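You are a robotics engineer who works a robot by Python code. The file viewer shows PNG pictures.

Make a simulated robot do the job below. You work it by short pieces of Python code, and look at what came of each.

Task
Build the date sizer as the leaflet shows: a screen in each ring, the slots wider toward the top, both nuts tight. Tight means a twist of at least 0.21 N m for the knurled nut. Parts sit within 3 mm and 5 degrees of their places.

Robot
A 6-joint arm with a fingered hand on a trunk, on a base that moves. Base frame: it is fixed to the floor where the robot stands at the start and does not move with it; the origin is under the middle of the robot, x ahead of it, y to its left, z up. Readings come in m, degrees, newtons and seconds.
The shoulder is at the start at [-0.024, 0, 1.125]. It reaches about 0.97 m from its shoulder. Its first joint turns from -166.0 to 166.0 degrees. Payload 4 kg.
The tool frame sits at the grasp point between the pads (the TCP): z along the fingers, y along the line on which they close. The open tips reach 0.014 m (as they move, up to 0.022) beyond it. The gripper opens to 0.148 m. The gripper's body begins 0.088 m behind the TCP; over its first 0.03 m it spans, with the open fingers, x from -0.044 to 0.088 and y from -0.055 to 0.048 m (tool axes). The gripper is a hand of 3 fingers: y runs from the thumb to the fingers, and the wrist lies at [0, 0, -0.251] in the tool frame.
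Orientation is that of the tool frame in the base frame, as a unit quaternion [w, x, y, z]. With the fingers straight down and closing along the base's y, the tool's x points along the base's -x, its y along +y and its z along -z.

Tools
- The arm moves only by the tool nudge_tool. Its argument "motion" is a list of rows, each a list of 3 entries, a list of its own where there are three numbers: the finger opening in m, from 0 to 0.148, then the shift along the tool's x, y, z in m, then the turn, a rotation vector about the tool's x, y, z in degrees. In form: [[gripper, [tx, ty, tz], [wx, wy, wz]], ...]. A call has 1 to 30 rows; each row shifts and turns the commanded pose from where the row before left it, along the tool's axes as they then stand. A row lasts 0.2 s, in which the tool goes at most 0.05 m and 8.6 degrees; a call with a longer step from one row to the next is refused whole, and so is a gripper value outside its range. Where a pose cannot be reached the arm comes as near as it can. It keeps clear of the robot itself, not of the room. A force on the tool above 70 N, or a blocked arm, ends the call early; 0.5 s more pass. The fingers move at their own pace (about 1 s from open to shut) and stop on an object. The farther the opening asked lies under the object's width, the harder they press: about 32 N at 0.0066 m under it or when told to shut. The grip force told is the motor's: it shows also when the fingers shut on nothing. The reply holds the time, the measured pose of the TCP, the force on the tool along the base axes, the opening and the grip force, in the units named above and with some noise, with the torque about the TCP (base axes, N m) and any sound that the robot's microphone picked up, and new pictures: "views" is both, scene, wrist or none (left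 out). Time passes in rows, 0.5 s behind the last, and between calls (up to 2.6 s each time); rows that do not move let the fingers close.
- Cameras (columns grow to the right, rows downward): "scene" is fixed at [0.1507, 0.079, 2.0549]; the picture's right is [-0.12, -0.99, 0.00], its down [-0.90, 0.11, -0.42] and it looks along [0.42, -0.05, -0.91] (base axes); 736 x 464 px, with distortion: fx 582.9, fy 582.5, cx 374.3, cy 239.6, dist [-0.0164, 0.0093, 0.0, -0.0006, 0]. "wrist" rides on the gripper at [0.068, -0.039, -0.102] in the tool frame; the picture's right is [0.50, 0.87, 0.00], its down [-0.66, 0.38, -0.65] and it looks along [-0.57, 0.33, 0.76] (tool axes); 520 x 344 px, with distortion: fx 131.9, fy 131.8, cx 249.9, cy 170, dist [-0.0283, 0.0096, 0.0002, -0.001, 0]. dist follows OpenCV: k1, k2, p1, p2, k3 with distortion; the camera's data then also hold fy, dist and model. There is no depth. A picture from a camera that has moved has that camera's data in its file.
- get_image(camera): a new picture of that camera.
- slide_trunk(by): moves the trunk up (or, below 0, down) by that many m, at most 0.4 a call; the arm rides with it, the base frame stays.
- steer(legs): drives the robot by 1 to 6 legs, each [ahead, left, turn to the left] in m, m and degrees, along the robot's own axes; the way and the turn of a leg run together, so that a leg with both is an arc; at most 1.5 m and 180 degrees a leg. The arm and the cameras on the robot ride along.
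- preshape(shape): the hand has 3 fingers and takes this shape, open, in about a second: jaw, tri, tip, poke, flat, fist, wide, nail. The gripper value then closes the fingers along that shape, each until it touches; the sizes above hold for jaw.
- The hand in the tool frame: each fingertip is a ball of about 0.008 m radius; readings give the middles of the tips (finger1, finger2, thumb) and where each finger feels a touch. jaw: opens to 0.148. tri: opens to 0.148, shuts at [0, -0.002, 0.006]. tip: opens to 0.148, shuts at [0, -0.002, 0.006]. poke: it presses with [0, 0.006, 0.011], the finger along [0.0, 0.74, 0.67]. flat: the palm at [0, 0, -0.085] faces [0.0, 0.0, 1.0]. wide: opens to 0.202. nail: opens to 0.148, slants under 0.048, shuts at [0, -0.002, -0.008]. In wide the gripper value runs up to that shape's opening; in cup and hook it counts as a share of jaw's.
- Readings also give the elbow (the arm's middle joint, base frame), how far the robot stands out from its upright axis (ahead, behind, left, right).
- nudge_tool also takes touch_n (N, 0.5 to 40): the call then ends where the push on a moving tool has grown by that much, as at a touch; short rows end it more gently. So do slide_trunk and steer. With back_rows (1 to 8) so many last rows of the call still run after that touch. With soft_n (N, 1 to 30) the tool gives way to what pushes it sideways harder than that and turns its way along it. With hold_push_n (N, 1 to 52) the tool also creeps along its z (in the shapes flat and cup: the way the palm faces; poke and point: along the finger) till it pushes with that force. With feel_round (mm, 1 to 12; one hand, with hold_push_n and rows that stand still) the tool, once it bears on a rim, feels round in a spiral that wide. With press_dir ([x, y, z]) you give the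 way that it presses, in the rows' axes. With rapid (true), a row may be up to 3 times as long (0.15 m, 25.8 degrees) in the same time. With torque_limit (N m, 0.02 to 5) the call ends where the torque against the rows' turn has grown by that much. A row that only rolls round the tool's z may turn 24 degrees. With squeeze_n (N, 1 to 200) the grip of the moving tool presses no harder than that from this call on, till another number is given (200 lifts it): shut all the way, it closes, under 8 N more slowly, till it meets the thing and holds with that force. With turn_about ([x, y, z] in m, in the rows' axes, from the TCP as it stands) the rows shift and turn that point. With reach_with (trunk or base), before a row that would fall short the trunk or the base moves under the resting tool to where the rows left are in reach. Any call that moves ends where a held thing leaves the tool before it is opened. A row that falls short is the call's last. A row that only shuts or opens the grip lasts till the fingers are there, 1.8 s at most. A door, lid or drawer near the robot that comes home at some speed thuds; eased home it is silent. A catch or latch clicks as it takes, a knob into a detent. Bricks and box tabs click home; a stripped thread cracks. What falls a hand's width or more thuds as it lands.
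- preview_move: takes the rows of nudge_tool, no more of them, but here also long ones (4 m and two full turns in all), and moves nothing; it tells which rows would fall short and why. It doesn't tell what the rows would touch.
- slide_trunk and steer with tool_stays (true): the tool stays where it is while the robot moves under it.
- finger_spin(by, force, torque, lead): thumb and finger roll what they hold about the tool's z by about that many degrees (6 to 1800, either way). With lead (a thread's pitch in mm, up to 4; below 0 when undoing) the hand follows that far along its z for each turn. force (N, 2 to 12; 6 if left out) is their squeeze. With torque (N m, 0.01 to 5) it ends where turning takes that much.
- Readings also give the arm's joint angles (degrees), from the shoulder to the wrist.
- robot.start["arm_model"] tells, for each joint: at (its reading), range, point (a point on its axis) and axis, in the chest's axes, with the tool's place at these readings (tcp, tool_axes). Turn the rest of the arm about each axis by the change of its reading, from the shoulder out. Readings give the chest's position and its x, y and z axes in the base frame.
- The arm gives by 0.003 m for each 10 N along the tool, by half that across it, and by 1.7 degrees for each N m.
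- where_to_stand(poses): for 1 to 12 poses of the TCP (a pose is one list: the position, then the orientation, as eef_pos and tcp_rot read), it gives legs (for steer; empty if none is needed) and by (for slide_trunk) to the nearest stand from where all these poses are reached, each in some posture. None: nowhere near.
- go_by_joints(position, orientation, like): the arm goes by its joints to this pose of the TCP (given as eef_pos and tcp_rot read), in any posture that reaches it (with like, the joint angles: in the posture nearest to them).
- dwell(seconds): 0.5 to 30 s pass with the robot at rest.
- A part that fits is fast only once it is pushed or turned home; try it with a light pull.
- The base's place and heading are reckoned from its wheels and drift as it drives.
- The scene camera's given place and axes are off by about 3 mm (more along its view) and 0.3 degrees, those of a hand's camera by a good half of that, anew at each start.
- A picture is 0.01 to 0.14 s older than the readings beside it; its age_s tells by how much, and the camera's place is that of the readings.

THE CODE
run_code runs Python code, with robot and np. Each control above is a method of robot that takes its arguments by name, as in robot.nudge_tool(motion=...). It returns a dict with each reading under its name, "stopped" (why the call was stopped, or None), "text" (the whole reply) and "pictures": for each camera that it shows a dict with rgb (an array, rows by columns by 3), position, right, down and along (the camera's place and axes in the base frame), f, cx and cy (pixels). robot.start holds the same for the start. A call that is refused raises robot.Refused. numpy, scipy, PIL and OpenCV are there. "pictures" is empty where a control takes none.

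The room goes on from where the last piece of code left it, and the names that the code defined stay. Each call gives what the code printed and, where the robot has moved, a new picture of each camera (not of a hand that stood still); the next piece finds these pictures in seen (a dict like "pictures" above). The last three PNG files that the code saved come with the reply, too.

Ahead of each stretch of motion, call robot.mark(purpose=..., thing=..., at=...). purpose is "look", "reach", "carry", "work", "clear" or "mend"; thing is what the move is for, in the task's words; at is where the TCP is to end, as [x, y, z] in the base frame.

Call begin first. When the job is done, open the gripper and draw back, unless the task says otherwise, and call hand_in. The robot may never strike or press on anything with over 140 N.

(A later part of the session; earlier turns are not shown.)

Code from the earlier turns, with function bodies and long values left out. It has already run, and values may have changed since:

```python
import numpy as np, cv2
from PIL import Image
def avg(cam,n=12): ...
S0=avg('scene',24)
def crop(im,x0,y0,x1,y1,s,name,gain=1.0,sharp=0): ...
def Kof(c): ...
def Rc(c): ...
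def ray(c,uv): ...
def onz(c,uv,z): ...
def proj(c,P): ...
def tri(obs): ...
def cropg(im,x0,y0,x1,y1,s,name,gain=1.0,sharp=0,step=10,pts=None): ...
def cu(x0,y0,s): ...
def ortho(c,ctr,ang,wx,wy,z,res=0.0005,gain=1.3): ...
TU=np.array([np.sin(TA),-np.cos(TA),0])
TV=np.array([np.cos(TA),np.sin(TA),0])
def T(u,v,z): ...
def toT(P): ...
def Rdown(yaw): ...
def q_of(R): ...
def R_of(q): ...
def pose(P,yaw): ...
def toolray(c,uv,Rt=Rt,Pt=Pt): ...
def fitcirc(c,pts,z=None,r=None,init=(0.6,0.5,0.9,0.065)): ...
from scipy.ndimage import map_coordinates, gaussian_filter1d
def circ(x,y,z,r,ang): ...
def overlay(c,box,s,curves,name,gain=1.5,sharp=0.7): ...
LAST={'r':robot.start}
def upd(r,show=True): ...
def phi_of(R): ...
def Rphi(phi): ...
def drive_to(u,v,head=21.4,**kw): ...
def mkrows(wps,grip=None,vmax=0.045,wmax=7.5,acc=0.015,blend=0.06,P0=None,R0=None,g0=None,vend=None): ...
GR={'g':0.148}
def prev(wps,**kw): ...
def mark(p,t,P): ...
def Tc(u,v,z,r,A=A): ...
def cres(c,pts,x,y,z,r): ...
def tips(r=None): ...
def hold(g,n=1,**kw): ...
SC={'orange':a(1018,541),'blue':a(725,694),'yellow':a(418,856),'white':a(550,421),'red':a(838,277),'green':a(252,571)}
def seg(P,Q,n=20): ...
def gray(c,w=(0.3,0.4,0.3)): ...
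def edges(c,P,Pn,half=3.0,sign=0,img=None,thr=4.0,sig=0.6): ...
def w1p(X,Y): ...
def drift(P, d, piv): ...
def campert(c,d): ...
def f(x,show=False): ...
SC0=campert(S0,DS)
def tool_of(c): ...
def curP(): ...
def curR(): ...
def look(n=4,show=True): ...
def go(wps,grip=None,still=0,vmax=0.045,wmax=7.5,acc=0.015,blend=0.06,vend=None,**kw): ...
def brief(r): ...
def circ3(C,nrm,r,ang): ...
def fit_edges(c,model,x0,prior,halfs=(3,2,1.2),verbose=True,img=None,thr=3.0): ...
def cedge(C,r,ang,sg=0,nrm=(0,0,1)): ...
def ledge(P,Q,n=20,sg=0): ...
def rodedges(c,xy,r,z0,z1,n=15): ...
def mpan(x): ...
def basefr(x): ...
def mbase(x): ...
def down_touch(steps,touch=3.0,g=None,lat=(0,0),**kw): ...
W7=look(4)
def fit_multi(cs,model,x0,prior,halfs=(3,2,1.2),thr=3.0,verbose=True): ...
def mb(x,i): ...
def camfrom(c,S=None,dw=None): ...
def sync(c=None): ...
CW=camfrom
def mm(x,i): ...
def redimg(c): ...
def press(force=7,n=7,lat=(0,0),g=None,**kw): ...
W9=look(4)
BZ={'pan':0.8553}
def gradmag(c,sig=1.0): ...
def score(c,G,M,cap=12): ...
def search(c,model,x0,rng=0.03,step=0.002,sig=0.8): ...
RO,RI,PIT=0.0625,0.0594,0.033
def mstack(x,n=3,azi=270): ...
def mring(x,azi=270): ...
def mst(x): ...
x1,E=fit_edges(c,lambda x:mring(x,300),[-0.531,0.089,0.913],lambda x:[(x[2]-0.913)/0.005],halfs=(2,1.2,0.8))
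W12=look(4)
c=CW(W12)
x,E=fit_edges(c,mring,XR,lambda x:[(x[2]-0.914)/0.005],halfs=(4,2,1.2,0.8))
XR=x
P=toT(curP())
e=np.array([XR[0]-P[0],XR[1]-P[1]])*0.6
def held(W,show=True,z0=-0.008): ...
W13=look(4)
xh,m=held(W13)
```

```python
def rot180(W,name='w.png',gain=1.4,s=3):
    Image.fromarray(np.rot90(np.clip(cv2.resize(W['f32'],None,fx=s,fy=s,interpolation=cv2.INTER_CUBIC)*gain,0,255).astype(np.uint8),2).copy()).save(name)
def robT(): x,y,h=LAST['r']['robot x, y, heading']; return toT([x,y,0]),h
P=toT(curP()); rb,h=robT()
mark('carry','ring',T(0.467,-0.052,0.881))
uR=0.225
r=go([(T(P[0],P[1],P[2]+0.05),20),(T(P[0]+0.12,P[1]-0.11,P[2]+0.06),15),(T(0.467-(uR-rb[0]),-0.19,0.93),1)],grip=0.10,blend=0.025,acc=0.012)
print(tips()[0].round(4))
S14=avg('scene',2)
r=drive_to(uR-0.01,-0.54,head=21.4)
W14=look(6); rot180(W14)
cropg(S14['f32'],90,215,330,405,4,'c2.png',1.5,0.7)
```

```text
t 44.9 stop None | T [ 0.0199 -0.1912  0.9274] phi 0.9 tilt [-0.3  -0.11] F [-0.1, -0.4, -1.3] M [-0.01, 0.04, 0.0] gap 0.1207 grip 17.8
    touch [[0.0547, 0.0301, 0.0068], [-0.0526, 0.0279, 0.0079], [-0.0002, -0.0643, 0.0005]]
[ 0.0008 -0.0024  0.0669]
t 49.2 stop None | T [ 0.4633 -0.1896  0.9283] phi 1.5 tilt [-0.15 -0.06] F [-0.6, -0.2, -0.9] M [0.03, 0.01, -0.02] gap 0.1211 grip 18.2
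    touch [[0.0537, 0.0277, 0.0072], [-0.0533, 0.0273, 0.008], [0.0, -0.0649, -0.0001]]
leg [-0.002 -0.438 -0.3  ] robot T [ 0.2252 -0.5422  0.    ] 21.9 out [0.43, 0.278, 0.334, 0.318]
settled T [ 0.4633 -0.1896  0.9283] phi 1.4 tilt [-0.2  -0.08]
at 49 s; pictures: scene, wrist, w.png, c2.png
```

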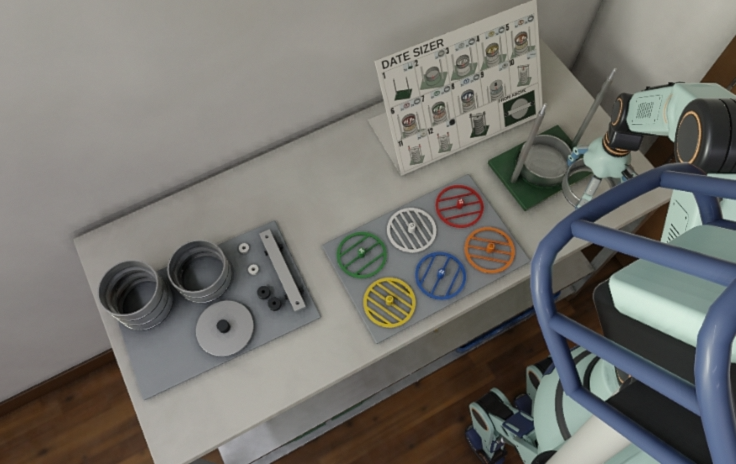

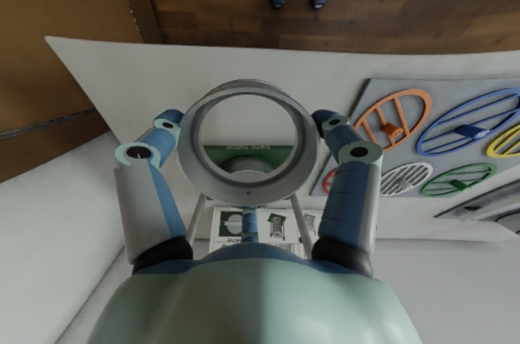

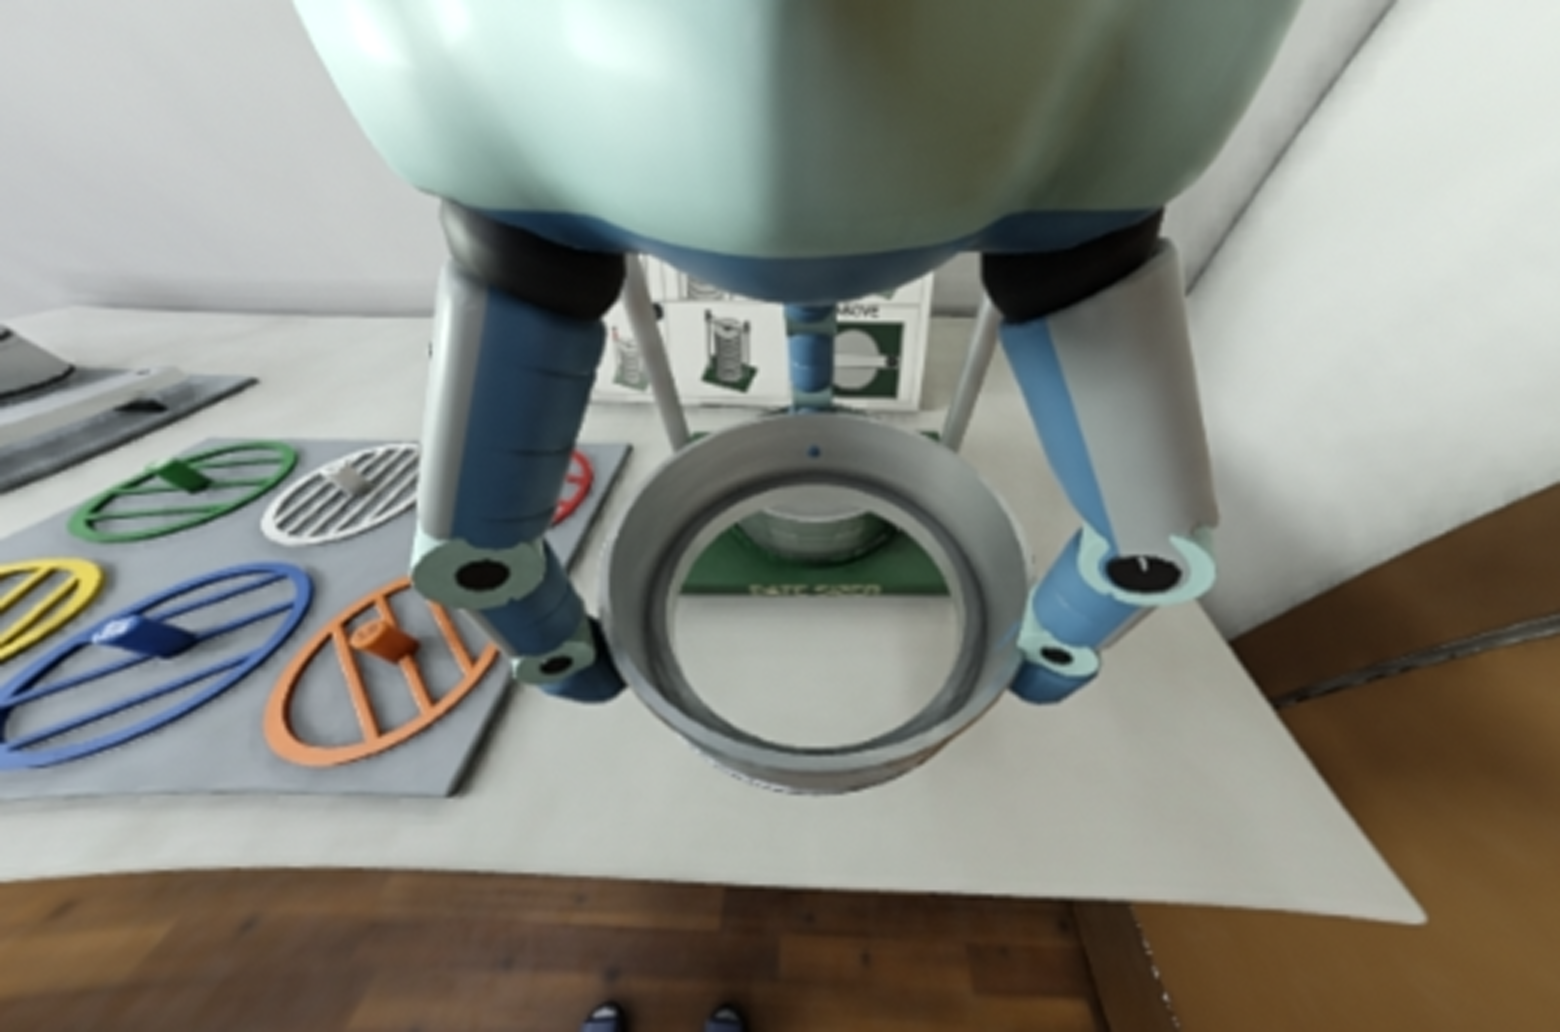

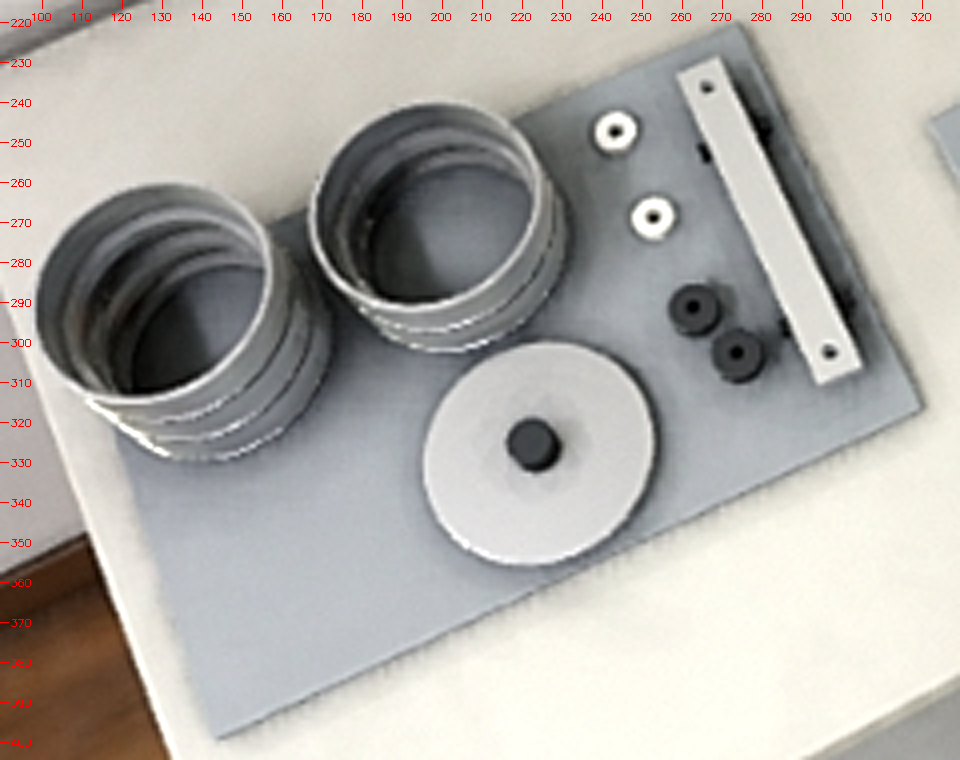

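```python
def polymask(polys,dil=3):
    m=np.zeros((344,520),np.uint8)
    for p in polys: cv2.fillPoly(m,[np.array(p,np.int32)],1)
    return cv2.dilate(m,cv2.getStructuringElement(cv2.MORPH_ELLIPSE,(2*dil+1,2*dil+1)))>0
BODY=[(85,344),(100,310),(132,275),(200,257),(225,245),(250,241),(278,245),(305,257),(372,275),(405,310),(422,344)]
M_RING=polymask([BODY,[(132,275),(125,255),(115,165),(113,148),(135,138),(155,115),(172,108),(186,115),(178,150),(165,170),(186,235),(194,245),(194,260)],
 [(372,275),(376,250),(385,165),(386,148),(365,138),(345,113),(322,107),(312,115),(325,150),(330,170),(316,235),(310,245),(310,260)],[(241,200),(259,200),(259,245),(241,245)]])
M_OPEN=polymask([BODY,[(132,275),(128,245),(122,150),(135,138),(138,108),(158,100),(175,112),(168,165),(188,235),(194,260)],
 [(372,275),(376,245),(381,150),(365,138),(363,110),(345,100),(326,112),(333,165),(316,235),(310,260)],[(241,197),(259,197),(259,245),(241,245)]])
def ringmask(c,C,h=0.045,rin=0.049,rout=0.0635,dil=2):
    m=np.zeros((344,520),np.uint8); a=np.arange(0,360,5)
    top=proj(c,circ(*C,rout,a)); bot=proj(c,circ(C[0],C[1],C[2]-0.034,rout,a)); b2=proj(c,circ(C[0],C[1],C[2]-h,0.058,a))
    cv2.fillConvexPoly(m,cv2.convexHull(np.vstack([top,bot,b2]).round().astype(np.int32)),1)
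    hole=np.ones_like(m)
    for z,r_ in ((C[2],0.058),(C[2]-0.028,rin),(C[2]-h,rin)):
        k=np.zeros_like(m); cv2.fillPoly(k,[proj(c,circ(C[0],C[1],z,r_,a)).round().astype(np.int32)],1); hole&=k
    m[hole>0]=0
    return cv2.dilate(m,np.ones((2*dil+1,2*dil+1),np.uint8))>0
def visible(c,P,mask):
    q=(P-np.array(c['position']))@Rc(c).T; uv=proj(c,P); u=np.round(uv).astype(int)
    ok=(q[:,2]>0.01)&(np.hypot(q[:,0],q[:,1])<2.6*q[:,2])&(u[:,0]>5)&(u[:,0]<514)&(u[:,1]>5)&(u[:,1]<338)
    ok[ok]&=~mask[u[ok,1],u[ok,0]]; return ok
def masked(c,model,x0,mask):
    keep=[visible(c,P,mask) for P,Pn,sg in model(x0)]
    return lambda x:[(P[k],Pn[k],sg) for (P,Pn,sg),k in zip(model(x),keep) if k.sum()>1]
BP=dict(hw=0.1115,hd=0.0805,z=0.811,rs=0.090,rr=0.007)
def stackhide(c,P,C,ztop):
    # points hidden behind the stack (cylinder r 0.066)
    o=np.array(c['position']); t=np.linspace(0.2,0.97,60)[None,:,None]; X=o+(P[:,None]-o)*t
    return ((np.hypot(X[...,0]-C[0],X[...,1]-C[1])<0.066)&(X[...,2]<ztop+0.003)).any(1)
def mk_base(c,x0,ztop,mask,rim=True):
    def full(x):
        C,eu,ev=basefr(x); hw,hd,z,rs,rr=[BP[k] for k in ('hw','hd','z','rs','rr')]; Z=np.array([0,0,z])
        nl=C-hw*eu-hd*ev+Z; nr=C+hw*eu-hd*ev+Z; fl=nl+2*hd*ev; fr=nr+2*hd*ev
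        cam=toT(c['position']); dz=np.array([0,0,-0.012])*(cam[1]<x0[1]-hd)
        dl=np.array([0,0,-0.012])*(cam[0]<x0[0]-hw); dr=np.array([0,0,-0.012])*(cam[0]>x0[0]+hw)
        out=[ledge(nl+dz+0.005*eu,nr+dz-0.005*eu,40),ledge(nl+dl+0.004*ev,fl+dl-0.004*ev,30),ledge(nr+dr+0.004*ev,fr+dr-0.004*ev,30),ledge(fl+0.004*eu,fr-0.004*eu,40)]
        out+=rodedges(c,(C-rs*eu)[:2],rr,0.83,1.065,40)+rodedges(c,(C+rs*eu)[:2],rr,0.83,1.065,40)
        return out
    C=T(x0[0],x0[1],0)
    keep=[visible(c,P,mask)&~stackhide(c,P,C,ztop) for P,Pn,sg in full(x0)]
    return lambda x:[(P[k],Pn[k],sg) for (P,Pn,sg),k in zip(full(x),keep) if k.sum()>1]
def locbase(W,x0,ztop,mask,rng=0.025,name='ov.png'):
    c=CW(W); x=np.array(x0,float)
    if rng: x=search(c,mk_base(c,x,ztop,mask),x,rng,0.002)
    m=mk_base(c,x,ztop,mask); a0=x0[2]
    x,E=fit_edges(c,m,x,lambda x:[(x[2]-a0)/0.7],halfs=(3,2,1.2)); print('base',x.round(4))
    if name: overlay(c,(60,20,460,320),3,[q[0] for q in m(x)]+[Tc(x[0],x[1],ztop,RO)],name,1.5)
    return x
xh,_=held(W14); c=CW(W14)
XB=locbase(W14,[0.468,-0.052,1.0],0.8553,M_RING|ringmask(c,T(*xh[:3])))
```

```text
held ring [ 0.4662 -0.1921  0.9373 -0.0075  0.0279] tips [ 0.4666 -0.1924  0.9363] rel TCP [ 0.0028 -0.0025  0.009 ]
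  edges [(28, 28, 0.24), (14, 14, 0.2), (13, 16, 0.7), (13, 13, 0.79), (11, 11, 0.09)]
base [ 0.4653 -0.0539  1.1571]
at 49 s; pictures: ov.png
```

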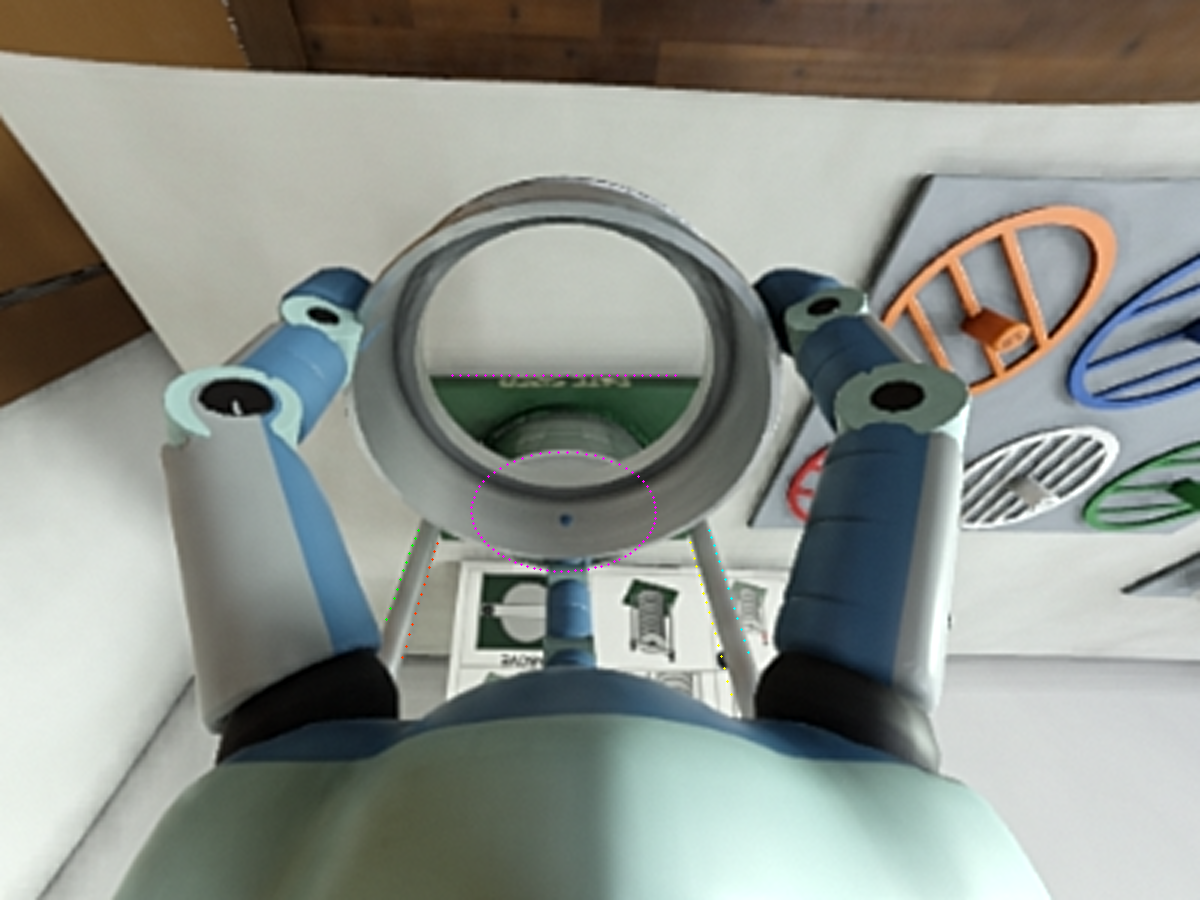

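```python
rel=xh[:3]-toT(W14['P']); tg=np.array([XB[0]-rel[0],XB[1]-rel[1]])
mark('carry','ring',T(tg[0],tg[1],0.881))
r=go([(T(tg[0],tg[1]-0.005,0.925),1.2),(T(tg[0],tg[1],0.905),1.2)],vmax=0.03,acc=0.012,blend=0.03,vend=0.006)
W15=look(6); xh,_=held(W15); c=CW(W15)
XB=locbase(W15,XB,0.8553,M_RING|ringmask(c,T(*xh[:3])),rng=0.004)
cropg(W15['f32'],165,60,335,215,7,'c1.png',2,0.7)
```

```text
t 51.1 stop None | T [ 0.4611 -0.0513  0.9044] phi 1.4 tilt [ 0.06 -0.15] F [-0.5, -0.1, -1.8] M [0.0, -0.01, 0.01] gap 0.1207 grip 18.1
    touch [[0.054, 0.0282, 0.0072], [-0.053, 0.0272, 0.0072], [-0.0004, -0.0655, -0.002]]
settled T [ 0.4611 -0.0513  0.9044] phi 1.4 tilt [-0.07 -0.02]
held ring [ 0.4644 -0.054   0.9128 -0.0229  0.0252] tips [ 0.4647 -0.0543  0.9124] rel TCP [ 0.0033 -0.0027  0.0084]
  edges [(40, 40, 0.08), (10, 10, 0.41), (10, 11, 0.54), (3, 8, 0.35), (0, 6, None), (8, 8, 0.15), (8, 8, 0.01)]
base [ 0.4645 -0.0543  1.0961]
at 51 s; pictures: scene, wrist, ov.png, c1.png
```

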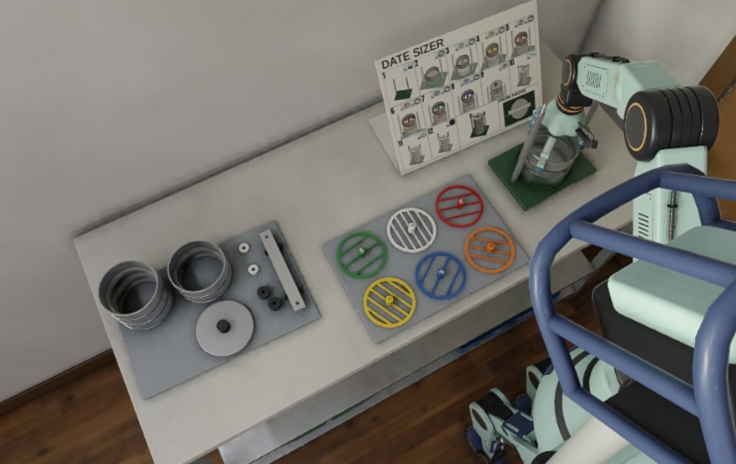

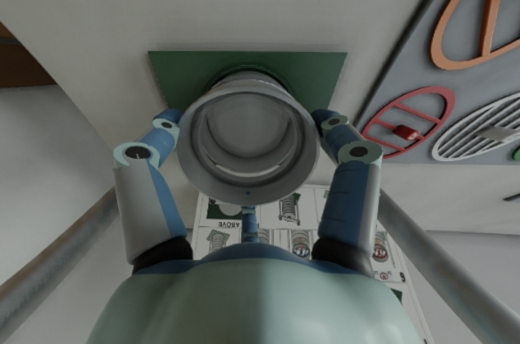

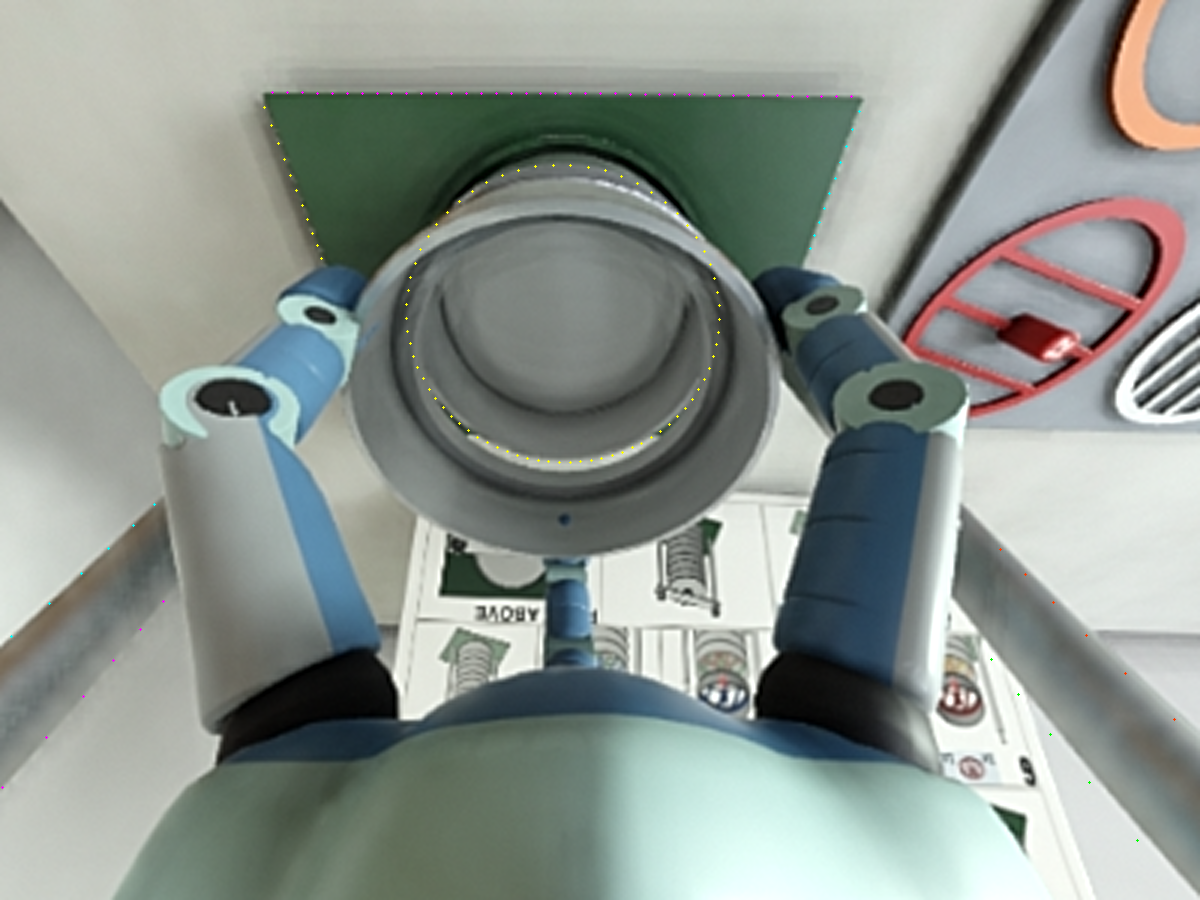

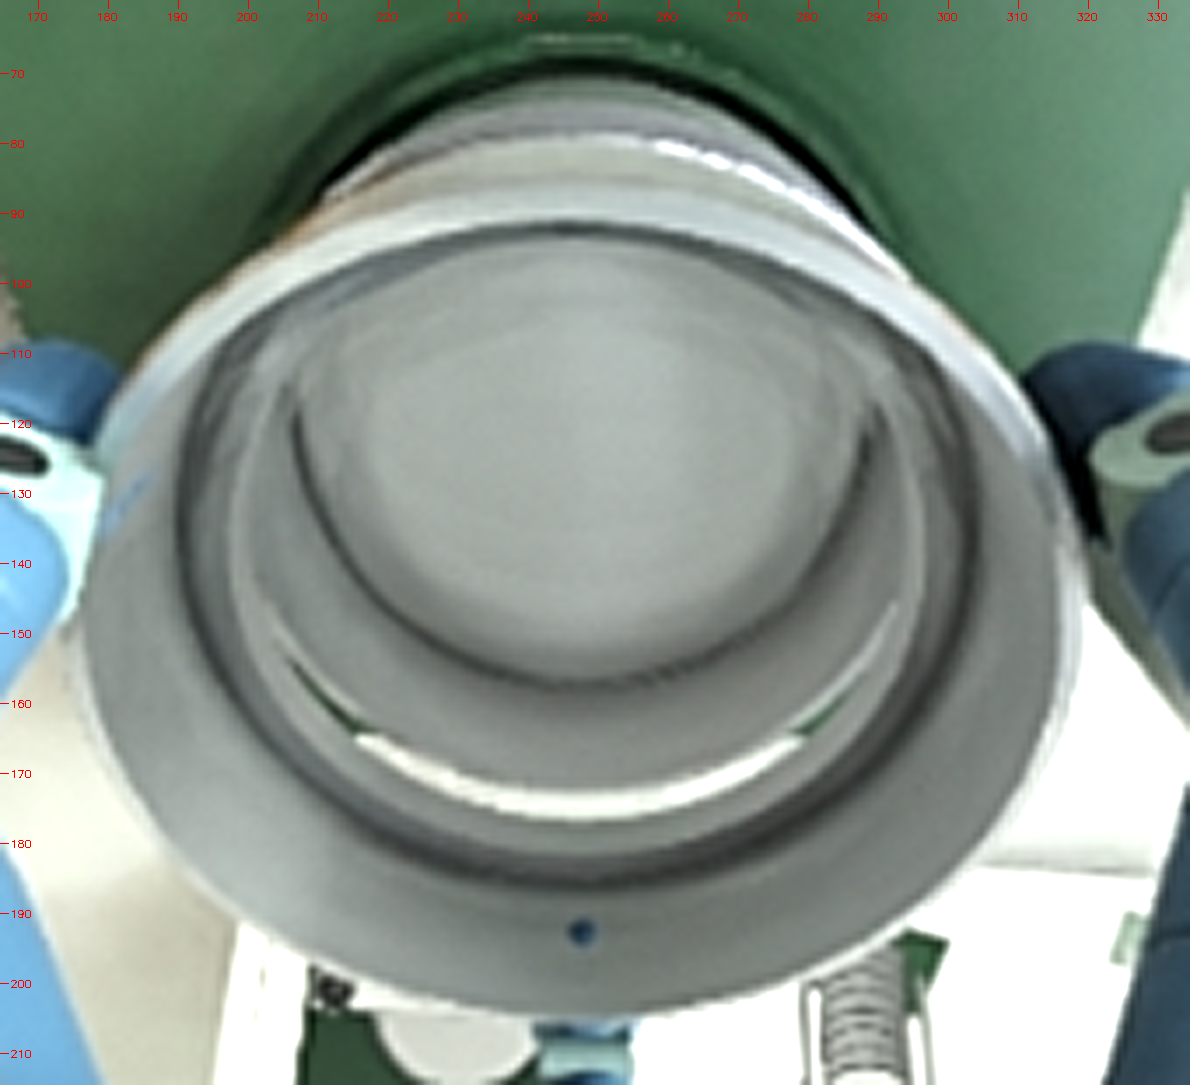

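```python
def rimbelow(W,x0,xh,name='ov2.png'):
    c=CW(W); mask=M_RING|ringmask(c,T(*xh[:3]),h=0.044,rin=0.0545,dil=1)
    def m(x):
        C=T(*x[:3]); return [cedge(C,RO,np.r_[244:297:3],0),cedge(C,RI,np.r_[55:126:3],-1)]
    x,E=fit_edges(c,m,x0,lambda x:[(x[2]-x0[2])/0.001],halfs=(2.2,1.2,0.8),thr=1.5); print('rim below',x.round(4))
    if name: overlay(c,(165,60,335,215),6,[q[0] for q in m(x)],name,2)
    return x
xb=rimbelow(W15,[XB[0],XB[1]-0.001,0.8553],xh)
```

```text
edges [(6, 18, 0.18), (24, 24, 0.1)]
rim below [ 0.4647 -0.0565  0.8596]
at 51 s; pictures: ov2.png
```

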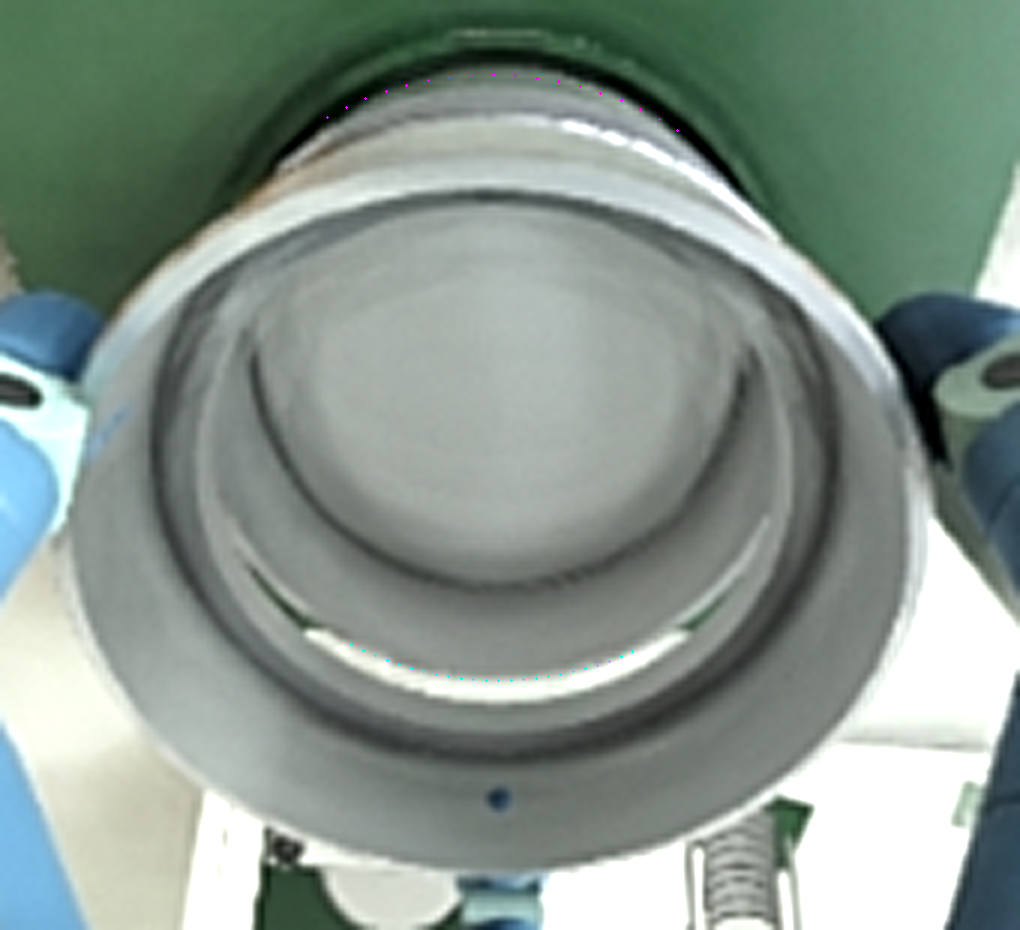

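```python
def press(force=7,n=7,lat=(0,0),pre=(),g=None,**kw):
    sync(); R=curR(); g=GR['g'] if g is None else g; rows=[]
    pre=list(pre) or [0]
    for i,s_ in enumerate(pre):
        d=np.array([0,0,-s_])+((lat[0]*TU+lat[1]*TV) if i==0 else 0)
        rows.append([g,[float(v) for v in R.inv().apply(d)],[0,0,0]])
    rows+=[[g,[0,0,0],[0,0,0]]]*n
    r=upd(robot.nudge_tool(motion=rows,hold_push_n=force,**kw)); GR['g']=g
    F=np.array(r.get('mean force',r['contact_force'])); M=np.array(r['moment']); print('   F uv',np.round([F@TU,F@TV,F[2]],2),'M uv',np.round([M@TU,M@TV],2))
    return r
mark('work','ring',T(0.4605,-0.0513,0.881))
r=press(6,8,(-0.0005,0),pre=(0.003,0.003))
W16=look(4); xh,_=held(W16)
S16=avg('scene',4); cropg(S16['f32'],500,110,600,205,9,'c2.png',1.8,0.7)
```

```text
t 53.4 stop None | T [ 0.4605 -0.0524  0.8797] phi 1.4 tilt [0.05 0.1 ] F [-1.3, 0.5, 2.9] M [0.02, -0.03, -0.03] gap 0.1208 grip 17.9
    mean force [0.02, 0.01, -0.85]
    touch [[0.0552, 0.0275, 0.006], [-0.0531, 0.0268, 0.008], [0.0002, -0.0658, -0.0008]]
   F uv [-0.    0.02 -0.85] M uv [0.04 0.01]
settled T [ 0.4605 -0.0524  0.8797] phi 1.4 tilt [0.07 0.25]
held ring [ 0.4639 -0.0554  0.8889 -0.0069  0.0206] tips [ 0.4633 -0.056   0.8877] rel TCP [ 0.0033 -0.0031  0.0092]
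at 53 s; pictures: scene, wrist, c2.png
```

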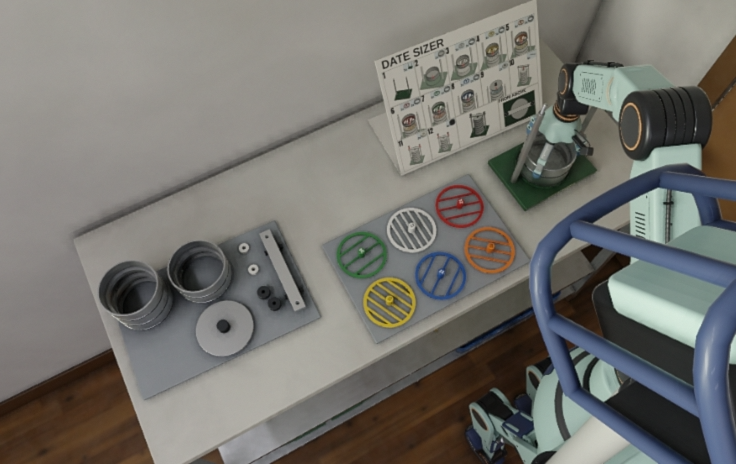

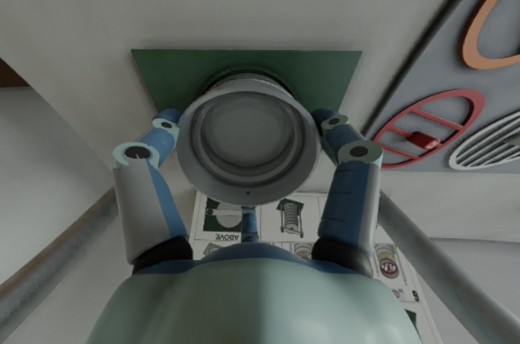

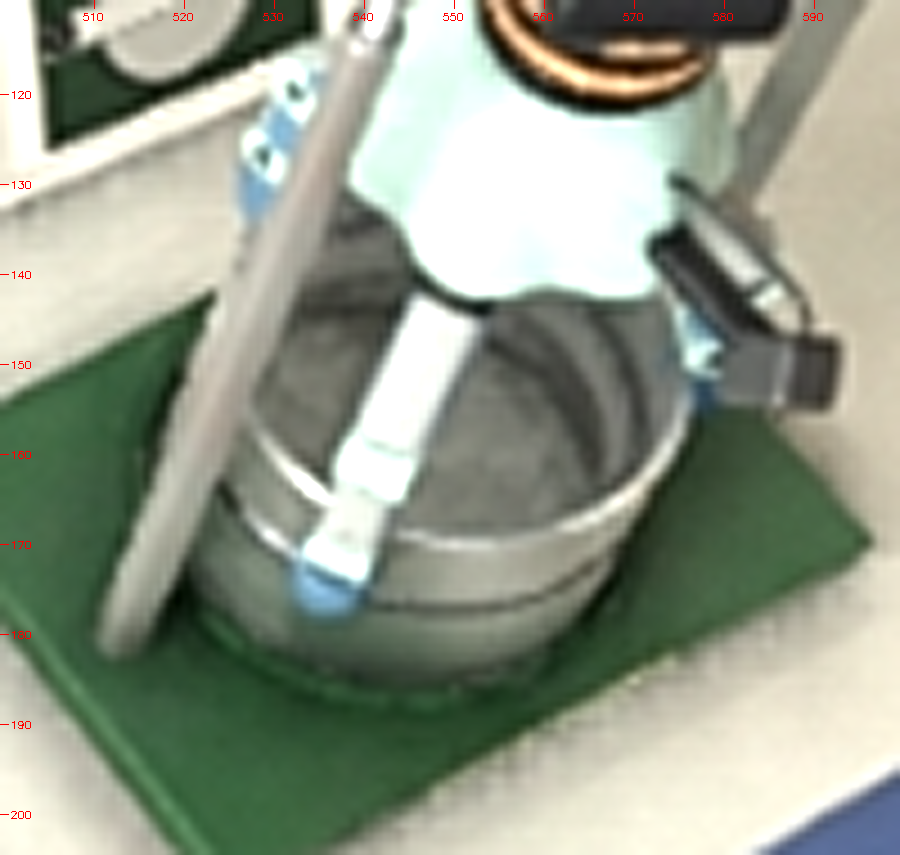

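```python
BZ['r1']=0.8889; XS=np.array([0.4643,-0.055])
def rect_leaf(c,ctr_uv,fov,n=500):
    # virtual pinhole view toward a pixel
    d=ray(c,ctr_uv)[0]; r_=np.cross(d,[0,0,1]); r_/=np.linalg.norm(r_); dn=np.cross(d,r_)
    g=np.linspace(-fov,fov,n); X,Y=np.meshgrid(g,g); P=np.array(c['position'])+d+X[...,None]*r_+Y[...,None]*dn
    uv=proj(c,P.reshape(-1,3)).reshape(n,n,2).astype(np.float32); im=cv2.remap(c['f32'],uv[...,0],uv[...,1],cv2.INTER_LANCZOS4)
    im=im+0.8*(im-cv2.GaussianBlur(im,(0,0),8)); return np.clip(im*230/np.percentile(im,95),0,255).astype(np.uint8)
Image.fromarray(np.hstack([rect_leaf(W7,(404,288),0.13),rect_leaf(W9,(406,292),0.13),rect_leaf(W15,(302,250),0.16)])).save('lf.png')
# screens: centre, bar angle, bar pitch
SCR={}
for k,v in SC.items():
    C=onz(SC0,v,0.8075); g=np.arange(-0.047,0.0471,0.0005); X,Y=np.meshgrid(g,g); P=C+X[...,None]*TU+Y[...,None]*TV
    uv=proj(SC0,P.reshape(-1,3)).reshape(*X.shape,2).astype(np.float32); im=cv2.remap(S0['f32'],uv[...,0],uv[...,1],cv2.INTER_CUBIC)
    rr=np.hypot(X,Y); ok=(rr<0.046)&(rr>0.02); bg=np.median(im[ok],0); d=np.linalg.norm(im-bg,axis=2)
    best=[]
    for an in np.arange(0,180,0.5):
        s_=-X*np.sin(np.radians(an))+Y*np.cos(np.radians(an)); i=np.round(s_[ok]/0.001).astype(int)+50
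        pr=np.bincount(i,d[ok],101)/np.maximum(np.bincount(i,minlength=101),1); best.append((np.var(pr[i]),an,pr))
    _,an,pr=max(best,key=lambda t:t[0]); from scipy.signal import find_peaks
    pk=find_peaks(gaussian_filter1d(pr,1),height=pr.max()*0.4,distance=9)[0]-50
    SCR[k]=dict(P=toT(C),ang=an); print(k,toT(C).round(4),an,pk)
```

```text
orange [ 0.209  -0.1745  0.8075] 140.0 [-39 -23  -1  22  38]
blue [ 0.075  -0.1747  0.8075] 35.0 [-32   1  33]
yellow [-0.06   -0.1755  0.8075] 115.0 [-41 -21   0  20  40]
white [ 0.0743 -0.0421  0.8075] 90.0 [-34 -17   0  17  34]
red [ 0.2092 -0.0417  0.8075] 165.0 [-26   0  26]
green [-0.06   -0.043   0.8075] 10.0 [-29   1  30]
at 53 s; pictures: lf.png
```

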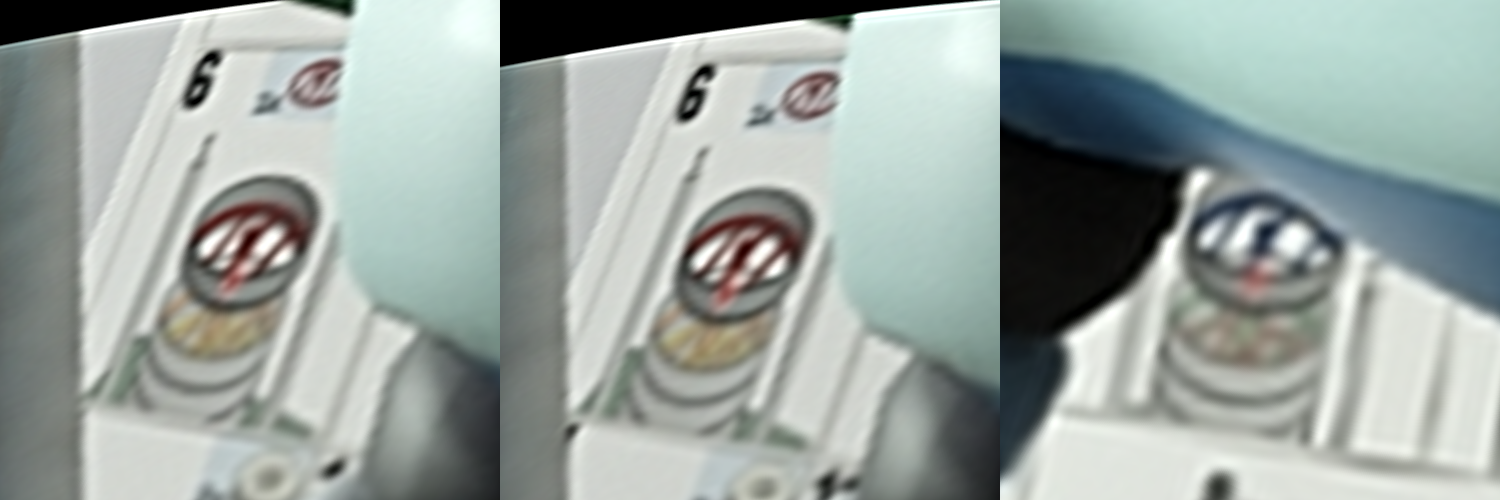

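```python
BW=np.array([0.4535,-0.0445]); BWA=1.8   # base centre and yaw in the scene map at the screens' height
def w2o(p,XB):
    a=np.radians(XB[2]-BWA); d=np.array(p[:2])-BW; return np.array([XB[0]+d[0]*np.cos(a)-d[1]*np.sin(a),XB[1]+d[0]*np.sin(a)+d[1]*np.cos(a)])
def scr_phi(k,XB): return ((SCR[k]['ang']-90+90)%180-90)+(XB[2]-BWA)
def leave_to_screen(k,XB,zrim,thing='ring'):
    p=w2o(SCR[k]['P'],XB); ph=scr_phi(k,XB); P=toT(curP())
    mark('clear',thing,T(P[0],-0.18,zrim+0.04))
    r=hold(0.142)
    mark('reach',k+' screen',T(p[0],p[1],0.827))
    z1=zrim+0.05
    wp=[(T(P[0],P[1],z1),None,0.142),(T(P[0]-0.01,P[1]-0.135,z1),None,0.11),(T(0.30,P[1]-0.13,0.5*(z1+0.89)),XB[2]+0.45*(ph-XB[2]),0.07),(T(p[0],p[1],0.888),ph,0.052),(T(p[0],p[1],0.868),ph,0.052)]
    r=go(wp,grip=0.142,blend=0.04,vend=0.008); return p,ph
p,ph=leave_to_screen('white',XB,BZ['r1'])
W17=look(6); rot180(W17)
```

```text
t 55.3 stop None | T [ 0.4605 -0.0523  0.8797] phi 1.4 tilt [0.1  0.21] F [0.9, 0.5, -1.1] M [0.02, -0.01, 0.03] gap 0.141 grip 0.0
    mean force [-0.02, 0.16, 0.18]
t 59.0 stop None | T [ 0.0865 -0.0462  0.8659] phi -0.8 tilt [ 0.16 -0.46] F [-0.5, 0.6, 0.2] M [-0.03, 0.03, 0.0] gap 0.0517 grip 0.0
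settled T [ 0.0865 -0.0462  0.8659] phi -0.8 tilt [ 0.17 -0.41]
at 59 s; pictures: scene, wrist, w.png
```

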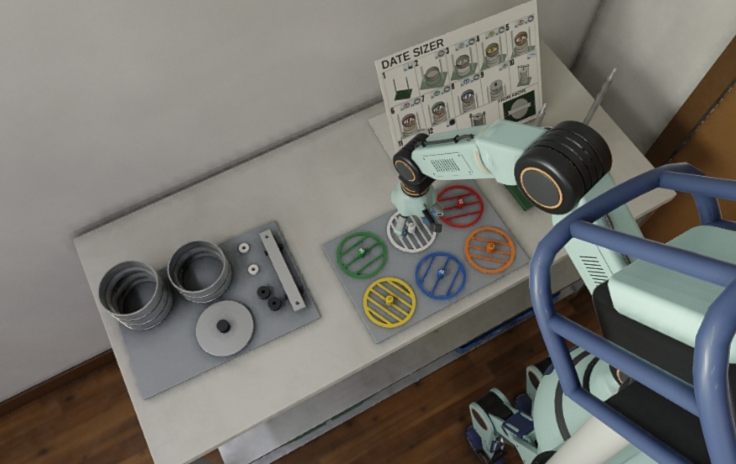

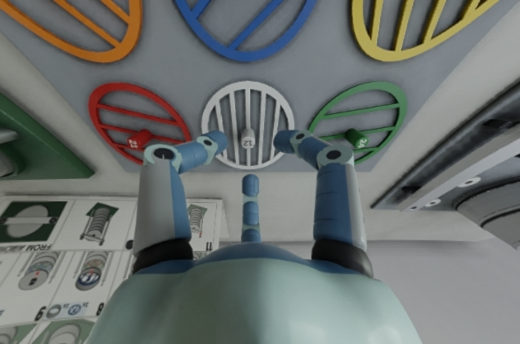

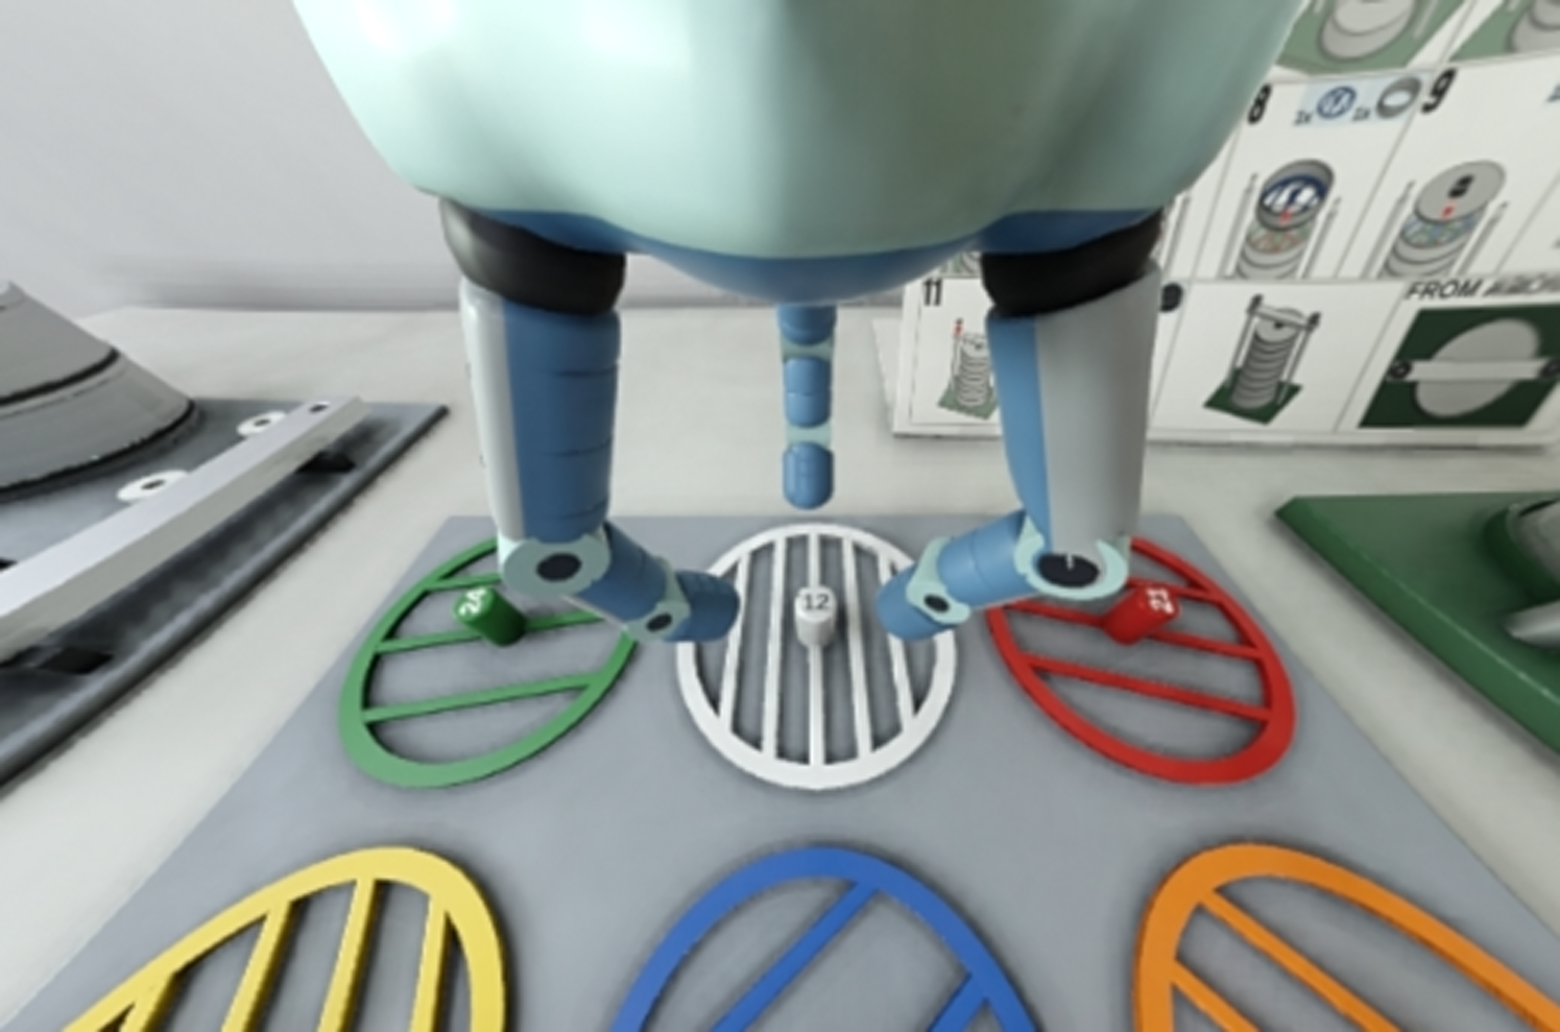

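```python
M_KNOB=polymask([BODY,[(132,275),(138,235),(140,165),(143,145),(160,141),(185,142),(205,131),(222,128),(230,142),(215,155),(200,168),(180,178),(190,240),(194,260)],
 [(372,275),(366,240),(354,165),(354,148),(335,141),(315,136),(295,128),(277,128),(272,145),(285,155),(300,160),(317,172),(314,235),(310,260)],[(241,172),(260,172),(260,245),(241,245)]])
SRO,SRI=0.0583,0.0503
def fitscreen(W,x0,mask,free_tilt=False,zs=0.003,rng=0.008,name='ov.png',show=True):
    c=CW(W)
    def m0(x):
        C=T(*x[:3]); nrm=np.array([0,0,1])+x[3]*TU+x[4]*TV; return [cedge(C,SRO,np.r_[0:360:4],0,nrm),cedge(C,SRI,np.r_[0:360:4],0,nrm)]
    x=np.r_[x0[:3],0,0]
    if rng: x=search(c,masked(c,m0,x,mask),x,rng,0.001)
    m=masked(c,m0,x,mask); ts=0.04 if free_tilt else 0.001
    x,E=fit_edges(c,m,x,lambda x:[(x[2]-x0[2])/zs,x[3]/ts,x[4]/ts],halfs=(2.5,1.5,1),verbose=show)
    if show: print('screen',x.round(4),'rel TCP',(x[:3]-toT(c['P'])).round(4))
    if name: overlay(c,(165,50,335,215),6,[q[0] for q in m(x)]+[Tc(x[0],x[1],x[2]+0.022,0.009,np.r_[0:360:20])],name,1.3)
    return x
xs=fitscreen(W17,[p[0],p[1],0.8075],M_KNOB)
```

```text
edges [(67, 67, 0.12), (40, 65, 0.39)]
screen [ 8.990e-02 -4.830e-02  8.092e-01 -3.000e-04  2.000e-04] rel TCP [ 0.0034 -0.0021 -0.0567]
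at 59 s; pictures: ov.png
```

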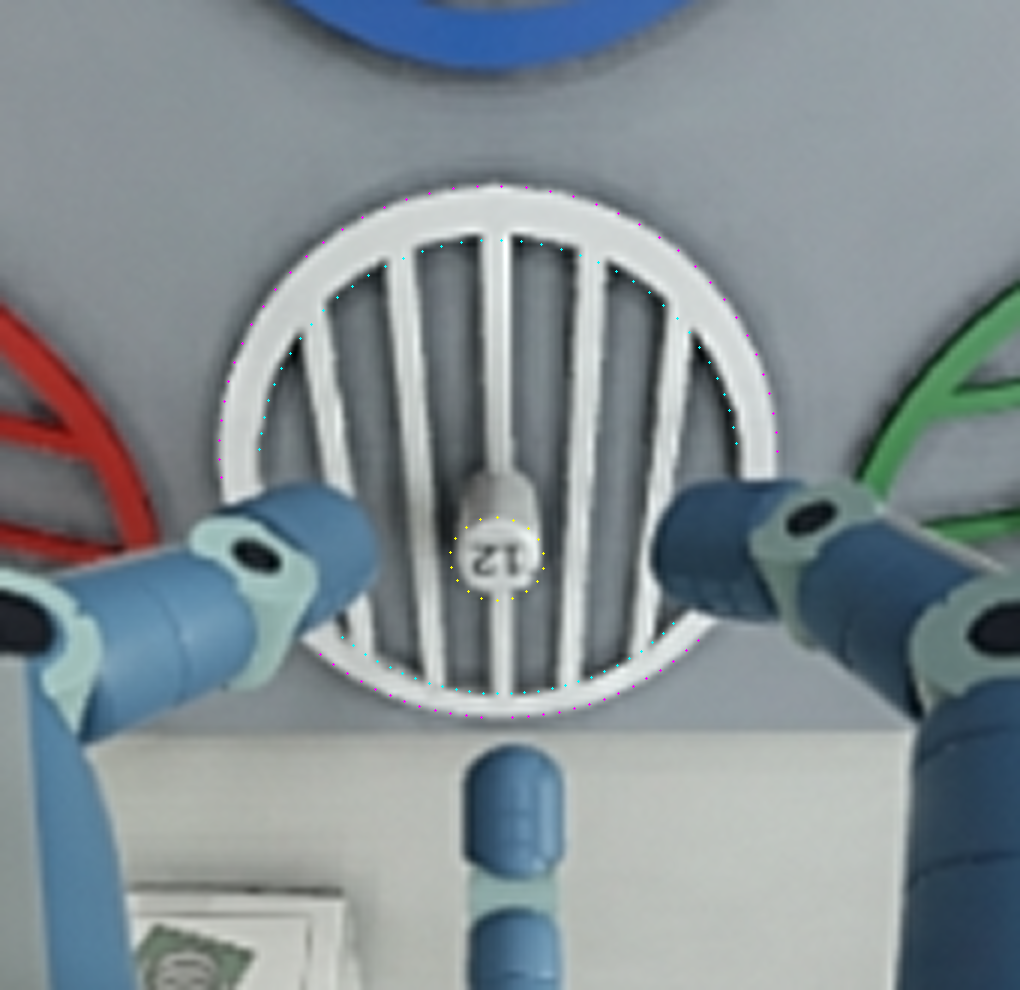

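```python
def grip_knob(k,xs,ph,zt=0.828,sq=12):
    R=Rphi(ph); tg=T(xs[0],xs[1],zt)-R.apply([0,-0.0013,0])
    r=go([(tg+[0,0,0.015],ph),(tg,ph)],vmax=0.016,acc=0.008,blend=0.01,vend=0.005)
    r=hold(0.0,squeeze_n=sq); print(tips()[0].round(4),np.round(tips()[1],4).tolist()); return r
r=grip_knob('white',xs,ph)
W18=look(4); rot180(W18)
```

```text
t 60.1 stop None | T [ 0.0861 -0.0474  0.8278] phi -0.9 tilt [-0.41 -0.05] F [-0.5, -0.3, 0.8] M [0.01, 0.01, -0.02] gap 0.0517 grip 0.0
t 62.2 stop None | T [ 0.0861 -0.0474  0.8279] phi -0.9 tilt [-0.26 -0.  ] F [-0.5, 0.6, -0.4] M [-0.01, 0.01, 0.02] gap 0.0135 grip 12.6
    mean force [-0.24, -0.07, 0.07]
    touch [[0.0058, 0.0042, 0.0043], [-0.0071, 0.0029, 0.0047], [-0.0006, -0.0082, 0.0047]]
[-0.     -0.0007  0.0136] [[0.0119, 0.0059, 0.0047], [-0.0116, 0.0065, 0.0051], [0.0, -0.0143, 0.0044]]
settled T [ 0.0861 -0.0474  0.8279] phi -0.7 tilt [-0.4  -0.16]
at 62 s; pictures: scene, wrist, w.png
```

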